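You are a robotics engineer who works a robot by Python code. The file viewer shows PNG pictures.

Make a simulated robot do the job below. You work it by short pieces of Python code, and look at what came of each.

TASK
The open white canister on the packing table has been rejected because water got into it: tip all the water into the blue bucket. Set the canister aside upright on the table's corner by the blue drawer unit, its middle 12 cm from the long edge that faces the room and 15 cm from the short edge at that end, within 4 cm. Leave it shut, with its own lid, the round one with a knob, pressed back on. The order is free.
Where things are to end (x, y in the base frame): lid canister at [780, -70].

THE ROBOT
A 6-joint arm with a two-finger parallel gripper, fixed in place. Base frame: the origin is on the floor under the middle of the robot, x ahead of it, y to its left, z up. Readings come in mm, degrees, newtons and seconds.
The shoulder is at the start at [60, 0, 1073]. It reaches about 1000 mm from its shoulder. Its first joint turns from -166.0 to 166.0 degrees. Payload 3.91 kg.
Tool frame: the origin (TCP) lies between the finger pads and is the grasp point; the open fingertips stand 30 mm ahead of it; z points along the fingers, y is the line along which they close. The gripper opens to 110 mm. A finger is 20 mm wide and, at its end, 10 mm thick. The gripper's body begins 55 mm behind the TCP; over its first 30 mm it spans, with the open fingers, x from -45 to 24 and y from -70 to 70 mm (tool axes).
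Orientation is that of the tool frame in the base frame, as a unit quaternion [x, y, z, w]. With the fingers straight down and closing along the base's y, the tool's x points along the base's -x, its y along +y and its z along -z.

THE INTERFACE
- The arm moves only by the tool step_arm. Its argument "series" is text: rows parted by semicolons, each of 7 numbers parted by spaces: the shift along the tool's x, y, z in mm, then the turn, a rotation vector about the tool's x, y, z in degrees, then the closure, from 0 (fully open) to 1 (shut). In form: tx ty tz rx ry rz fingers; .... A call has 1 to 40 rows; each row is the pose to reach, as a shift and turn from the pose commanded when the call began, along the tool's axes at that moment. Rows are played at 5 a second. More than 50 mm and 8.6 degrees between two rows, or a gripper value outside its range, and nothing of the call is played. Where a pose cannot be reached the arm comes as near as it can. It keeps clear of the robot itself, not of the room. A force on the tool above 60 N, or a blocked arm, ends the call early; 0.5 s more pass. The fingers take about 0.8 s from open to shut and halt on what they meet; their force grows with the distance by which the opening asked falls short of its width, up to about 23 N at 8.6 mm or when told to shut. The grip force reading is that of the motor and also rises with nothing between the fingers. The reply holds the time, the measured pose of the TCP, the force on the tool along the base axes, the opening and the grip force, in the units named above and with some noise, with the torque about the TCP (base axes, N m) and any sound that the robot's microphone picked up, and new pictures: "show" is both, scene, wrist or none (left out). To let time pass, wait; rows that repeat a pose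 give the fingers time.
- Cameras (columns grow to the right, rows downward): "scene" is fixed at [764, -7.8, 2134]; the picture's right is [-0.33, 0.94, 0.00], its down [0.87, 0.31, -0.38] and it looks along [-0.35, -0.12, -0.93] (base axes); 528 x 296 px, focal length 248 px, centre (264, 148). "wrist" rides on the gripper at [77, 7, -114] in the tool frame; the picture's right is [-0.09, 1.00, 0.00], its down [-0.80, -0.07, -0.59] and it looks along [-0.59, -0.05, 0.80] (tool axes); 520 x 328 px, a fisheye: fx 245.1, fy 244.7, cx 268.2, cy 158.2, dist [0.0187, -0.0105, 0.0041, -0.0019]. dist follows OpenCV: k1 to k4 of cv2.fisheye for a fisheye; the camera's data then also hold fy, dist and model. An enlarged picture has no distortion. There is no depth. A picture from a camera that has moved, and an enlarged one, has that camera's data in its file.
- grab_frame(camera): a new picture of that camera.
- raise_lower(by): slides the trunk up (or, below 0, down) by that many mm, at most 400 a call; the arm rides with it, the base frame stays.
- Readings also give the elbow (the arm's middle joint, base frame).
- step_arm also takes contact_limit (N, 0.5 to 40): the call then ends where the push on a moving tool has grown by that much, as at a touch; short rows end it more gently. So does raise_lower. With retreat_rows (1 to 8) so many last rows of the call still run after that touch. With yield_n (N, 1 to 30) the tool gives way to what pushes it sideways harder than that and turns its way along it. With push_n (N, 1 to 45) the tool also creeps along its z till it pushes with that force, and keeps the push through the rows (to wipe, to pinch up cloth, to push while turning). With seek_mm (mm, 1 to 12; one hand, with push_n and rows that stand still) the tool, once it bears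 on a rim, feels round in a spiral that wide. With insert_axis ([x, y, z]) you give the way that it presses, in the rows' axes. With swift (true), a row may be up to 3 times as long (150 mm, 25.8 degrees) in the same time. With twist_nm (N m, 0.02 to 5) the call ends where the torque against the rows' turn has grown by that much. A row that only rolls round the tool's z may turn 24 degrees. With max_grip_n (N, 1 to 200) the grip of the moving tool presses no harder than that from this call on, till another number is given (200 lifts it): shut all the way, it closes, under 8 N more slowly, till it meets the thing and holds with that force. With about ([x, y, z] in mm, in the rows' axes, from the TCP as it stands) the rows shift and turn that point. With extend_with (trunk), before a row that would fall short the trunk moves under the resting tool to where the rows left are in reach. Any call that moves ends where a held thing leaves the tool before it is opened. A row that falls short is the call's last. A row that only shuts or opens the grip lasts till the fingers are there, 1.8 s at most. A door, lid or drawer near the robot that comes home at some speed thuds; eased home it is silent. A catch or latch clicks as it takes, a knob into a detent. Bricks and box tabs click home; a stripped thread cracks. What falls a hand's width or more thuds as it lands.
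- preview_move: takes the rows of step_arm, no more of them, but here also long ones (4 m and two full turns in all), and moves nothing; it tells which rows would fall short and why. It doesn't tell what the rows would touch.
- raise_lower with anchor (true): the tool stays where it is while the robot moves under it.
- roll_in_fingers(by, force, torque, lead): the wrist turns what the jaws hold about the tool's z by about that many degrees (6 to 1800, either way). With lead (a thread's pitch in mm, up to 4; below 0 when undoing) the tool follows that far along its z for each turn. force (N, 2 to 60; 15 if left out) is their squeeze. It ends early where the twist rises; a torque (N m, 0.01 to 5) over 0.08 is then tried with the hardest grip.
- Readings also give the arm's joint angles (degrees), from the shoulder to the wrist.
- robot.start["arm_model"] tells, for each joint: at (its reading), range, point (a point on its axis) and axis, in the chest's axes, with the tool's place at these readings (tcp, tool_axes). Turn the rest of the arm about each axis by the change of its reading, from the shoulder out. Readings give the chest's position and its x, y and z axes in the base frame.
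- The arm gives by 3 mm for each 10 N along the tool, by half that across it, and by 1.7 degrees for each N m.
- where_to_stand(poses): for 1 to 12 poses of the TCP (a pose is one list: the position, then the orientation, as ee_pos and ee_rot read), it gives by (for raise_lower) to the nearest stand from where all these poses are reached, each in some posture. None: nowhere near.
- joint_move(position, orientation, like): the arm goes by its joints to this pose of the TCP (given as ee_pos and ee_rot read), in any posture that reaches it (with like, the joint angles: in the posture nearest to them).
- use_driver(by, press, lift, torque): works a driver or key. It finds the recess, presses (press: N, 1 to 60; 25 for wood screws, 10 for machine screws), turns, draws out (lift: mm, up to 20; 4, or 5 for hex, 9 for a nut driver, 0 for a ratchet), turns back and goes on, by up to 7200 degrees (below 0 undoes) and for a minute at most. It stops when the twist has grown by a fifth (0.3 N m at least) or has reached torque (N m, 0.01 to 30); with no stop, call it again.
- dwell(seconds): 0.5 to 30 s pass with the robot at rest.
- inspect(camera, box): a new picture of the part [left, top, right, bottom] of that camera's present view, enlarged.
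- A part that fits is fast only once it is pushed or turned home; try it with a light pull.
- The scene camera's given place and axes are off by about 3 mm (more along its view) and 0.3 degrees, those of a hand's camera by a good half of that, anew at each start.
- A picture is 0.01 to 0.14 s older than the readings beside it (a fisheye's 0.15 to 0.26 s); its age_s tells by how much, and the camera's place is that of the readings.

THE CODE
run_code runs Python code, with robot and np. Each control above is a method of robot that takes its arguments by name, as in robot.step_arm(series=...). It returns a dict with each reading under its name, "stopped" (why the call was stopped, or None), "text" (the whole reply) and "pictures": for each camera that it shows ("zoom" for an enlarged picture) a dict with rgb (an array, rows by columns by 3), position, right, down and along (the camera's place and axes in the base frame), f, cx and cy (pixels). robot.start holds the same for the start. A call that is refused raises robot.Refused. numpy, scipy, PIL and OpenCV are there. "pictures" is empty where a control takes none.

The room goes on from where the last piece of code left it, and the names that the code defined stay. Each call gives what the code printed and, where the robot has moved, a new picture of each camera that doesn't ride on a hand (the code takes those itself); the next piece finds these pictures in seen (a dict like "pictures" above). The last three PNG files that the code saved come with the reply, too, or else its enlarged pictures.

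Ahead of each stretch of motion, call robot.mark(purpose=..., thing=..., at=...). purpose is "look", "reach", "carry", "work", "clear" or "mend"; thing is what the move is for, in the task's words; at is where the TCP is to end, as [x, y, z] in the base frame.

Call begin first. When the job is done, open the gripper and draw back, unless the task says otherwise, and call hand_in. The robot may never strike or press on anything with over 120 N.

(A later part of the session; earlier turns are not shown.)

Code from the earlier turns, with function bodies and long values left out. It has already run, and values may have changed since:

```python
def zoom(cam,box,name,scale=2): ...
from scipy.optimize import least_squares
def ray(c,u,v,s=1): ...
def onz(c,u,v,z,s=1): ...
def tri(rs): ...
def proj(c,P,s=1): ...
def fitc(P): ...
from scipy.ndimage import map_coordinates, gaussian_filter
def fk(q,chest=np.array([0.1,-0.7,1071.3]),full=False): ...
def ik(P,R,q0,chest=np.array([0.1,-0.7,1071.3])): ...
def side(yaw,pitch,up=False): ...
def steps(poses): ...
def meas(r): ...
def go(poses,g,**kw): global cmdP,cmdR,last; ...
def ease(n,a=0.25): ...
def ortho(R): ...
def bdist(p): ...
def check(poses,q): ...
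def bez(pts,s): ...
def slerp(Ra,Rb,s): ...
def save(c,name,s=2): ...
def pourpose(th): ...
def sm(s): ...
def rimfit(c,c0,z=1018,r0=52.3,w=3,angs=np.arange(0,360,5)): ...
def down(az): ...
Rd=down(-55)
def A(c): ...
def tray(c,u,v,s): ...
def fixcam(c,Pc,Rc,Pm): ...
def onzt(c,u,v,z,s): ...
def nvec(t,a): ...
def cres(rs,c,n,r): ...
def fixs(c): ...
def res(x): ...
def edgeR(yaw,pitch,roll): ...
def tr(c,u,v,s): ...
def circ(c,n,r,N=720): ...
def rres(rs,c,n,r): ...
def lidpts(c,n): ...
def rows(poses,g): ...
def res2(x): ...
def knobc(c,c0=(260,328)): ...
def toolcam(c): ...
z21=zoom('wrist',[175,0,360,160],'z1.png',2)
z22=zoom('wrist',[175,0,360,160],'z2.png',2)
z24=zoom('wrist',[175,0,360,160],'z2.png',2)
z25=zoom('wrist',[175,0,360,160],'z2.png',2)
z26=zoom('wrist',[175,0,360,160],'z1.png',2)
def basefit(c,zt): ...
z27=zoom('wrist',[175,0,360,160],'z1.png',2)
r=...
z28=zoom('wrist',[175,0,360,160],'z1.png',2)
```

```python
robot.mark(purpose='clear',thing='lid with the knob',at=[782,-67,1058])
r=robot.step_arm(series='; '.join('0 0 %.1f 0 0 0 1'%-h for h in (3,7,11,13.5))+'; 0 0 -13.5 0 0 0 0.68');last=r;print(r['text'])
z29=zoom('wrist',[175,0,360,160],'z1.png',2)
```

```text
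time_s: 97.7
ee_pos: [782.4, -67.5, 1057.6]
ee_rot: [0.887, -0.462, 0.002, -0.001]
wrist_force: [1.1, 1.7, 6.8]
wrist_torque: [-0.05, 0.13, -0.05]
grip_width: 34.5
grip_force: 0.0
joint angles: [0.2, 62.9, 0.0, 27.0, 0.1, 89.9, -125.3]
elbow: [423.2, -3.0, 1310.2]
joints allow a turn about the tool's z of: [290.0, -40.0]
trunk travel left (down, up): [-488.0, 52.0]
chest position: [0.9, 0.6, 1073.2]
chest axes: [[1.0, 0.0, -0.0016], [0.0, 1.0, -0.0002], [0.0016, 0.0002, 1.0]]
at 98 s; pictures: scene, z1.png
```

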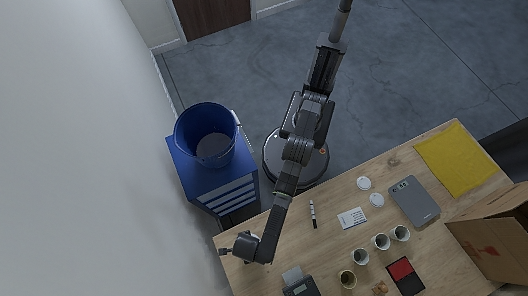

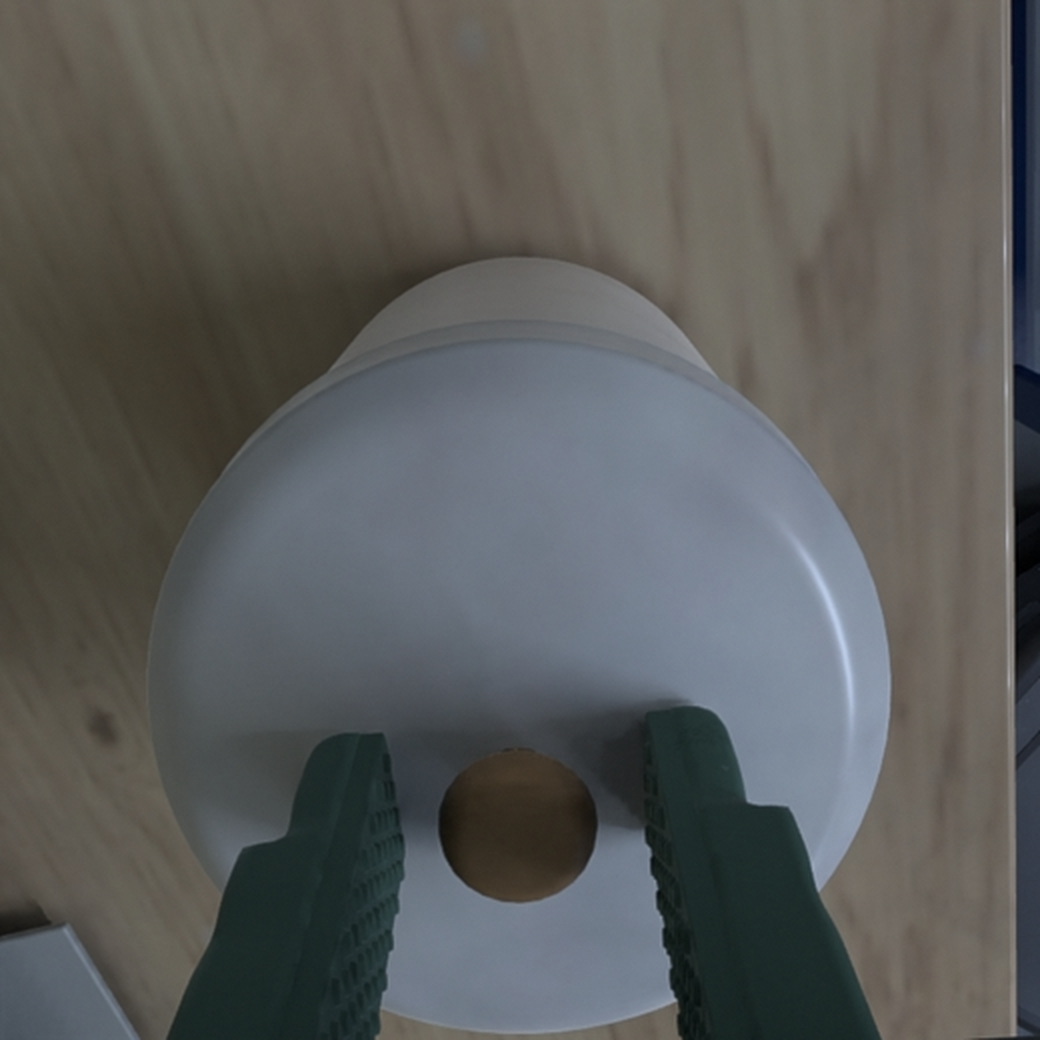

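```python
cmdP=meas(last)[0]-[0,0,3];cmdR=Rd
Pend=np.array([660,50,1180.])
path=[(bez([cmdP,cmdP+[0,0,95],Pend],s),Rd) for s in ease(13,0.45)]
g=np.interp(np.arange(13),[2,9],[0.68,0])
pv=robot.preview_move(series=rows(path,g))['text'];print(pv,[(P-cmdP).round().tolist() for P,R in path[:6]])
if pv.startswith('every row'):
    robot.mark(purpose='clear',thing='white canister',at=Pend.tolist())
    r=go(path,g)
    z30=zoom('wrist',[170,0,400,60],'z1.png',2)
    zF=zoom('scene',[205,218,303,273],'zc.png',3)
    sF=robot.grab_frame(camera='scene')['pictures']['scene'];save(sF,'s.png',3)
```

```text
every row is in reach [[-0.0, 0.0, 3.0], [-0.0, 0.0, 11.0], [-2.0, 2.0, 24.0], [-6.0, 6.0, 39.0], [-13.0, 13.0, 56.0], [-24.0, 23.0, 72.0]]
time_s: 100.9
ee_pos: [661.4, 49.8, 1178.5]
ee_rot: [0.887, -0.462, 0.002, 0.0]
wrist_force: [-0.1, -0.7, 0.3]
wrist_torque: [0.01, 0.02, -0.01]
grip_width: 109.7
grip_force: 0.0
joint angles: [-11.0, 39.8, 0.0, 50.3, -0.1, 89.6, -114.1]
elbow: [291.7, 42.0, 1433.5]
joints allow a turn about the tool's z of: [280.0, -50.0]
trunk travel left (down, up): [-488.0, 52.0]
chest position: [0.7, 0.7, 1073.2]
chest axes: [[1.0, 0.0, -0.0015], [0.0, 1.0, -0.0003], [0.0015, 0.0003, 1.0]]
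stopped None err [ 1.4 -0.2 -1.5] [-0.11, -0.2, -0.03]
at 101 s; pictures: scene, z1.png, zc.png, s.png
```

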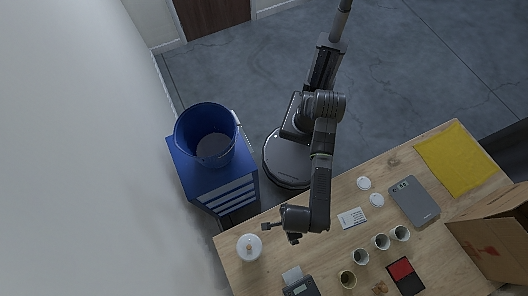

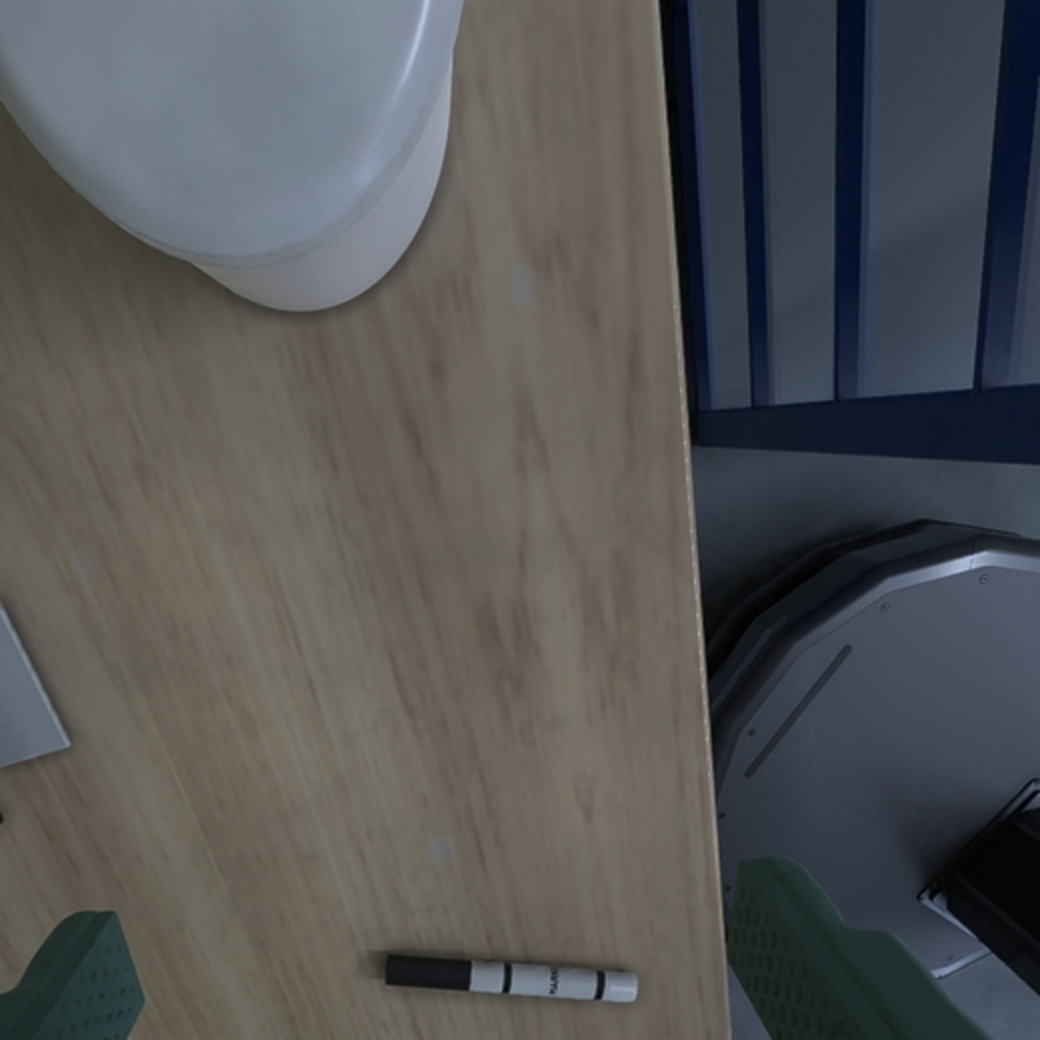

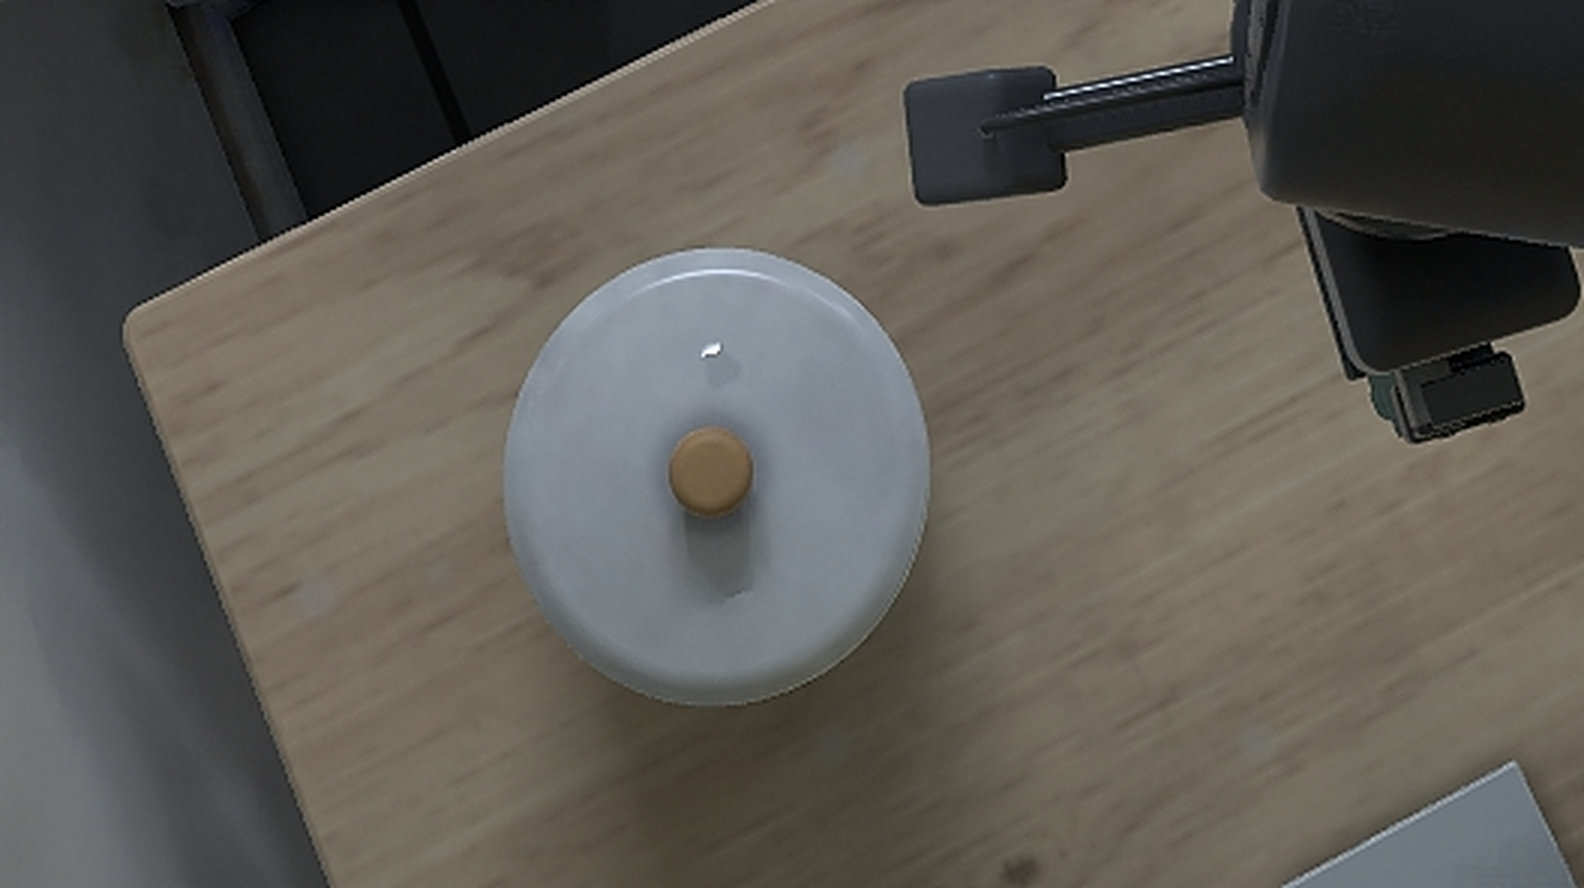

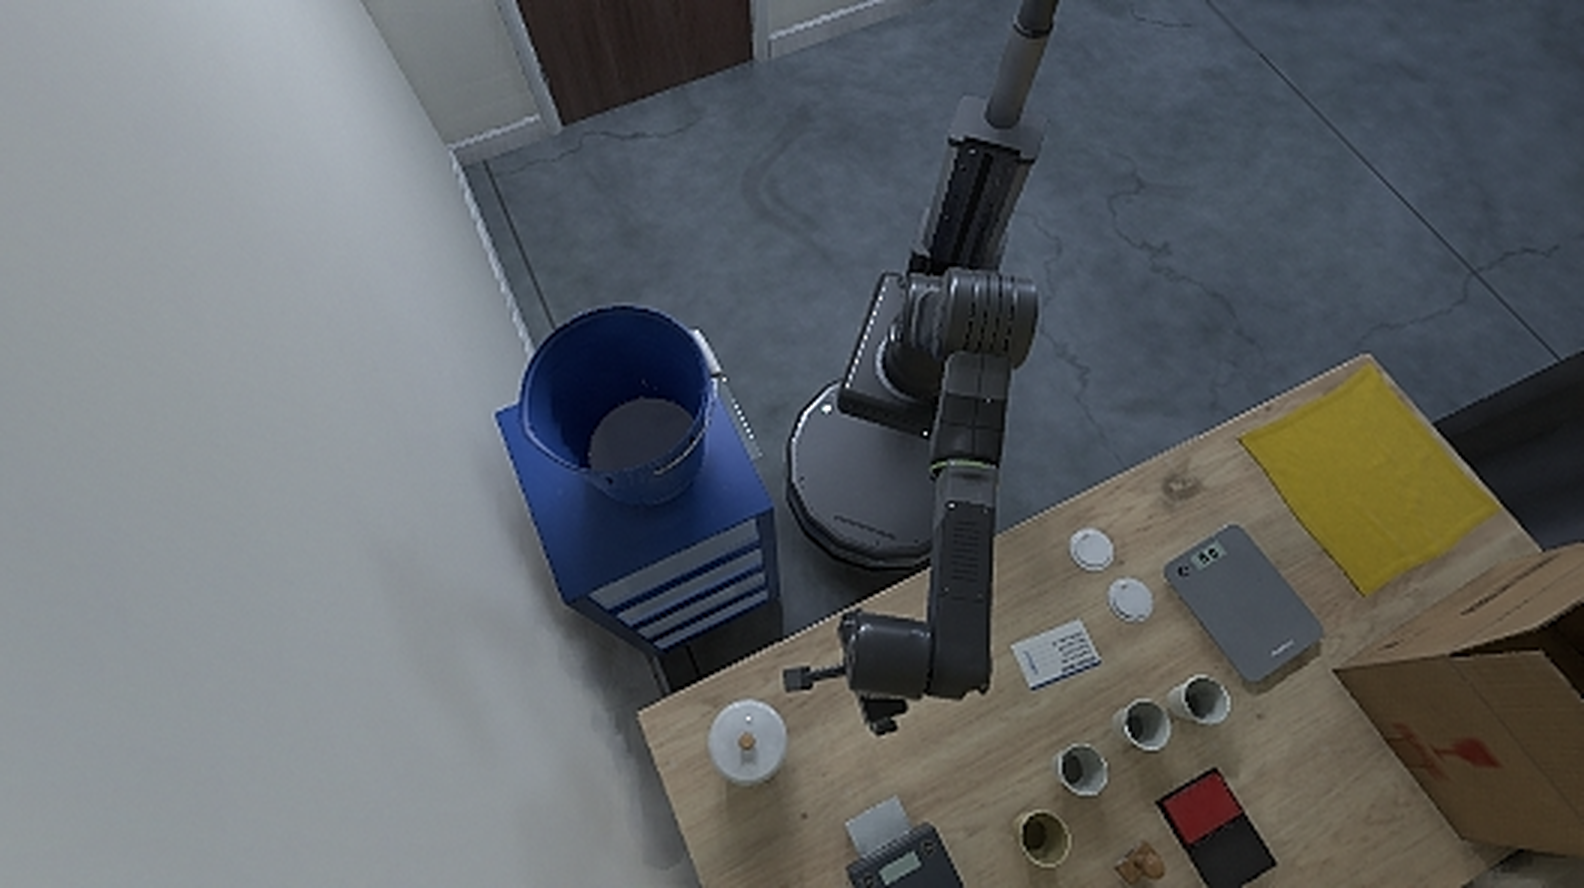

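```python
k=onz(zF,711,471,1039,3)[:2]
def dl(a,b):
    a=onz(zF,*a,880,3)[:2];b=onz(zF,*b,880,3)[:2];t=(b-a)/np.linalg.norm(b-a);return abs(t[0]*(k-a)[1]-t[1]*(k-a)[0])
print(k,'long',dl((160,293),(765,2)),'short',dl((135,365),(333,886)))
print(fitc([onz(zF,*q,1015,3) for q in [(503,480),(717,247),(930,470),(716,706),(567,312),(868,312),(868,640),(565,640)]]))
```

```text
[780.28 -67.47] long 118.35425929030299 short 148.29642709024873
(array([780.34, -67.29,  55.55]), np.float64(0.7162800631031772))
at 101 s; pictures: none, as the robot has not moved
```

Request:
hand_in()

```text
Handed in.
```

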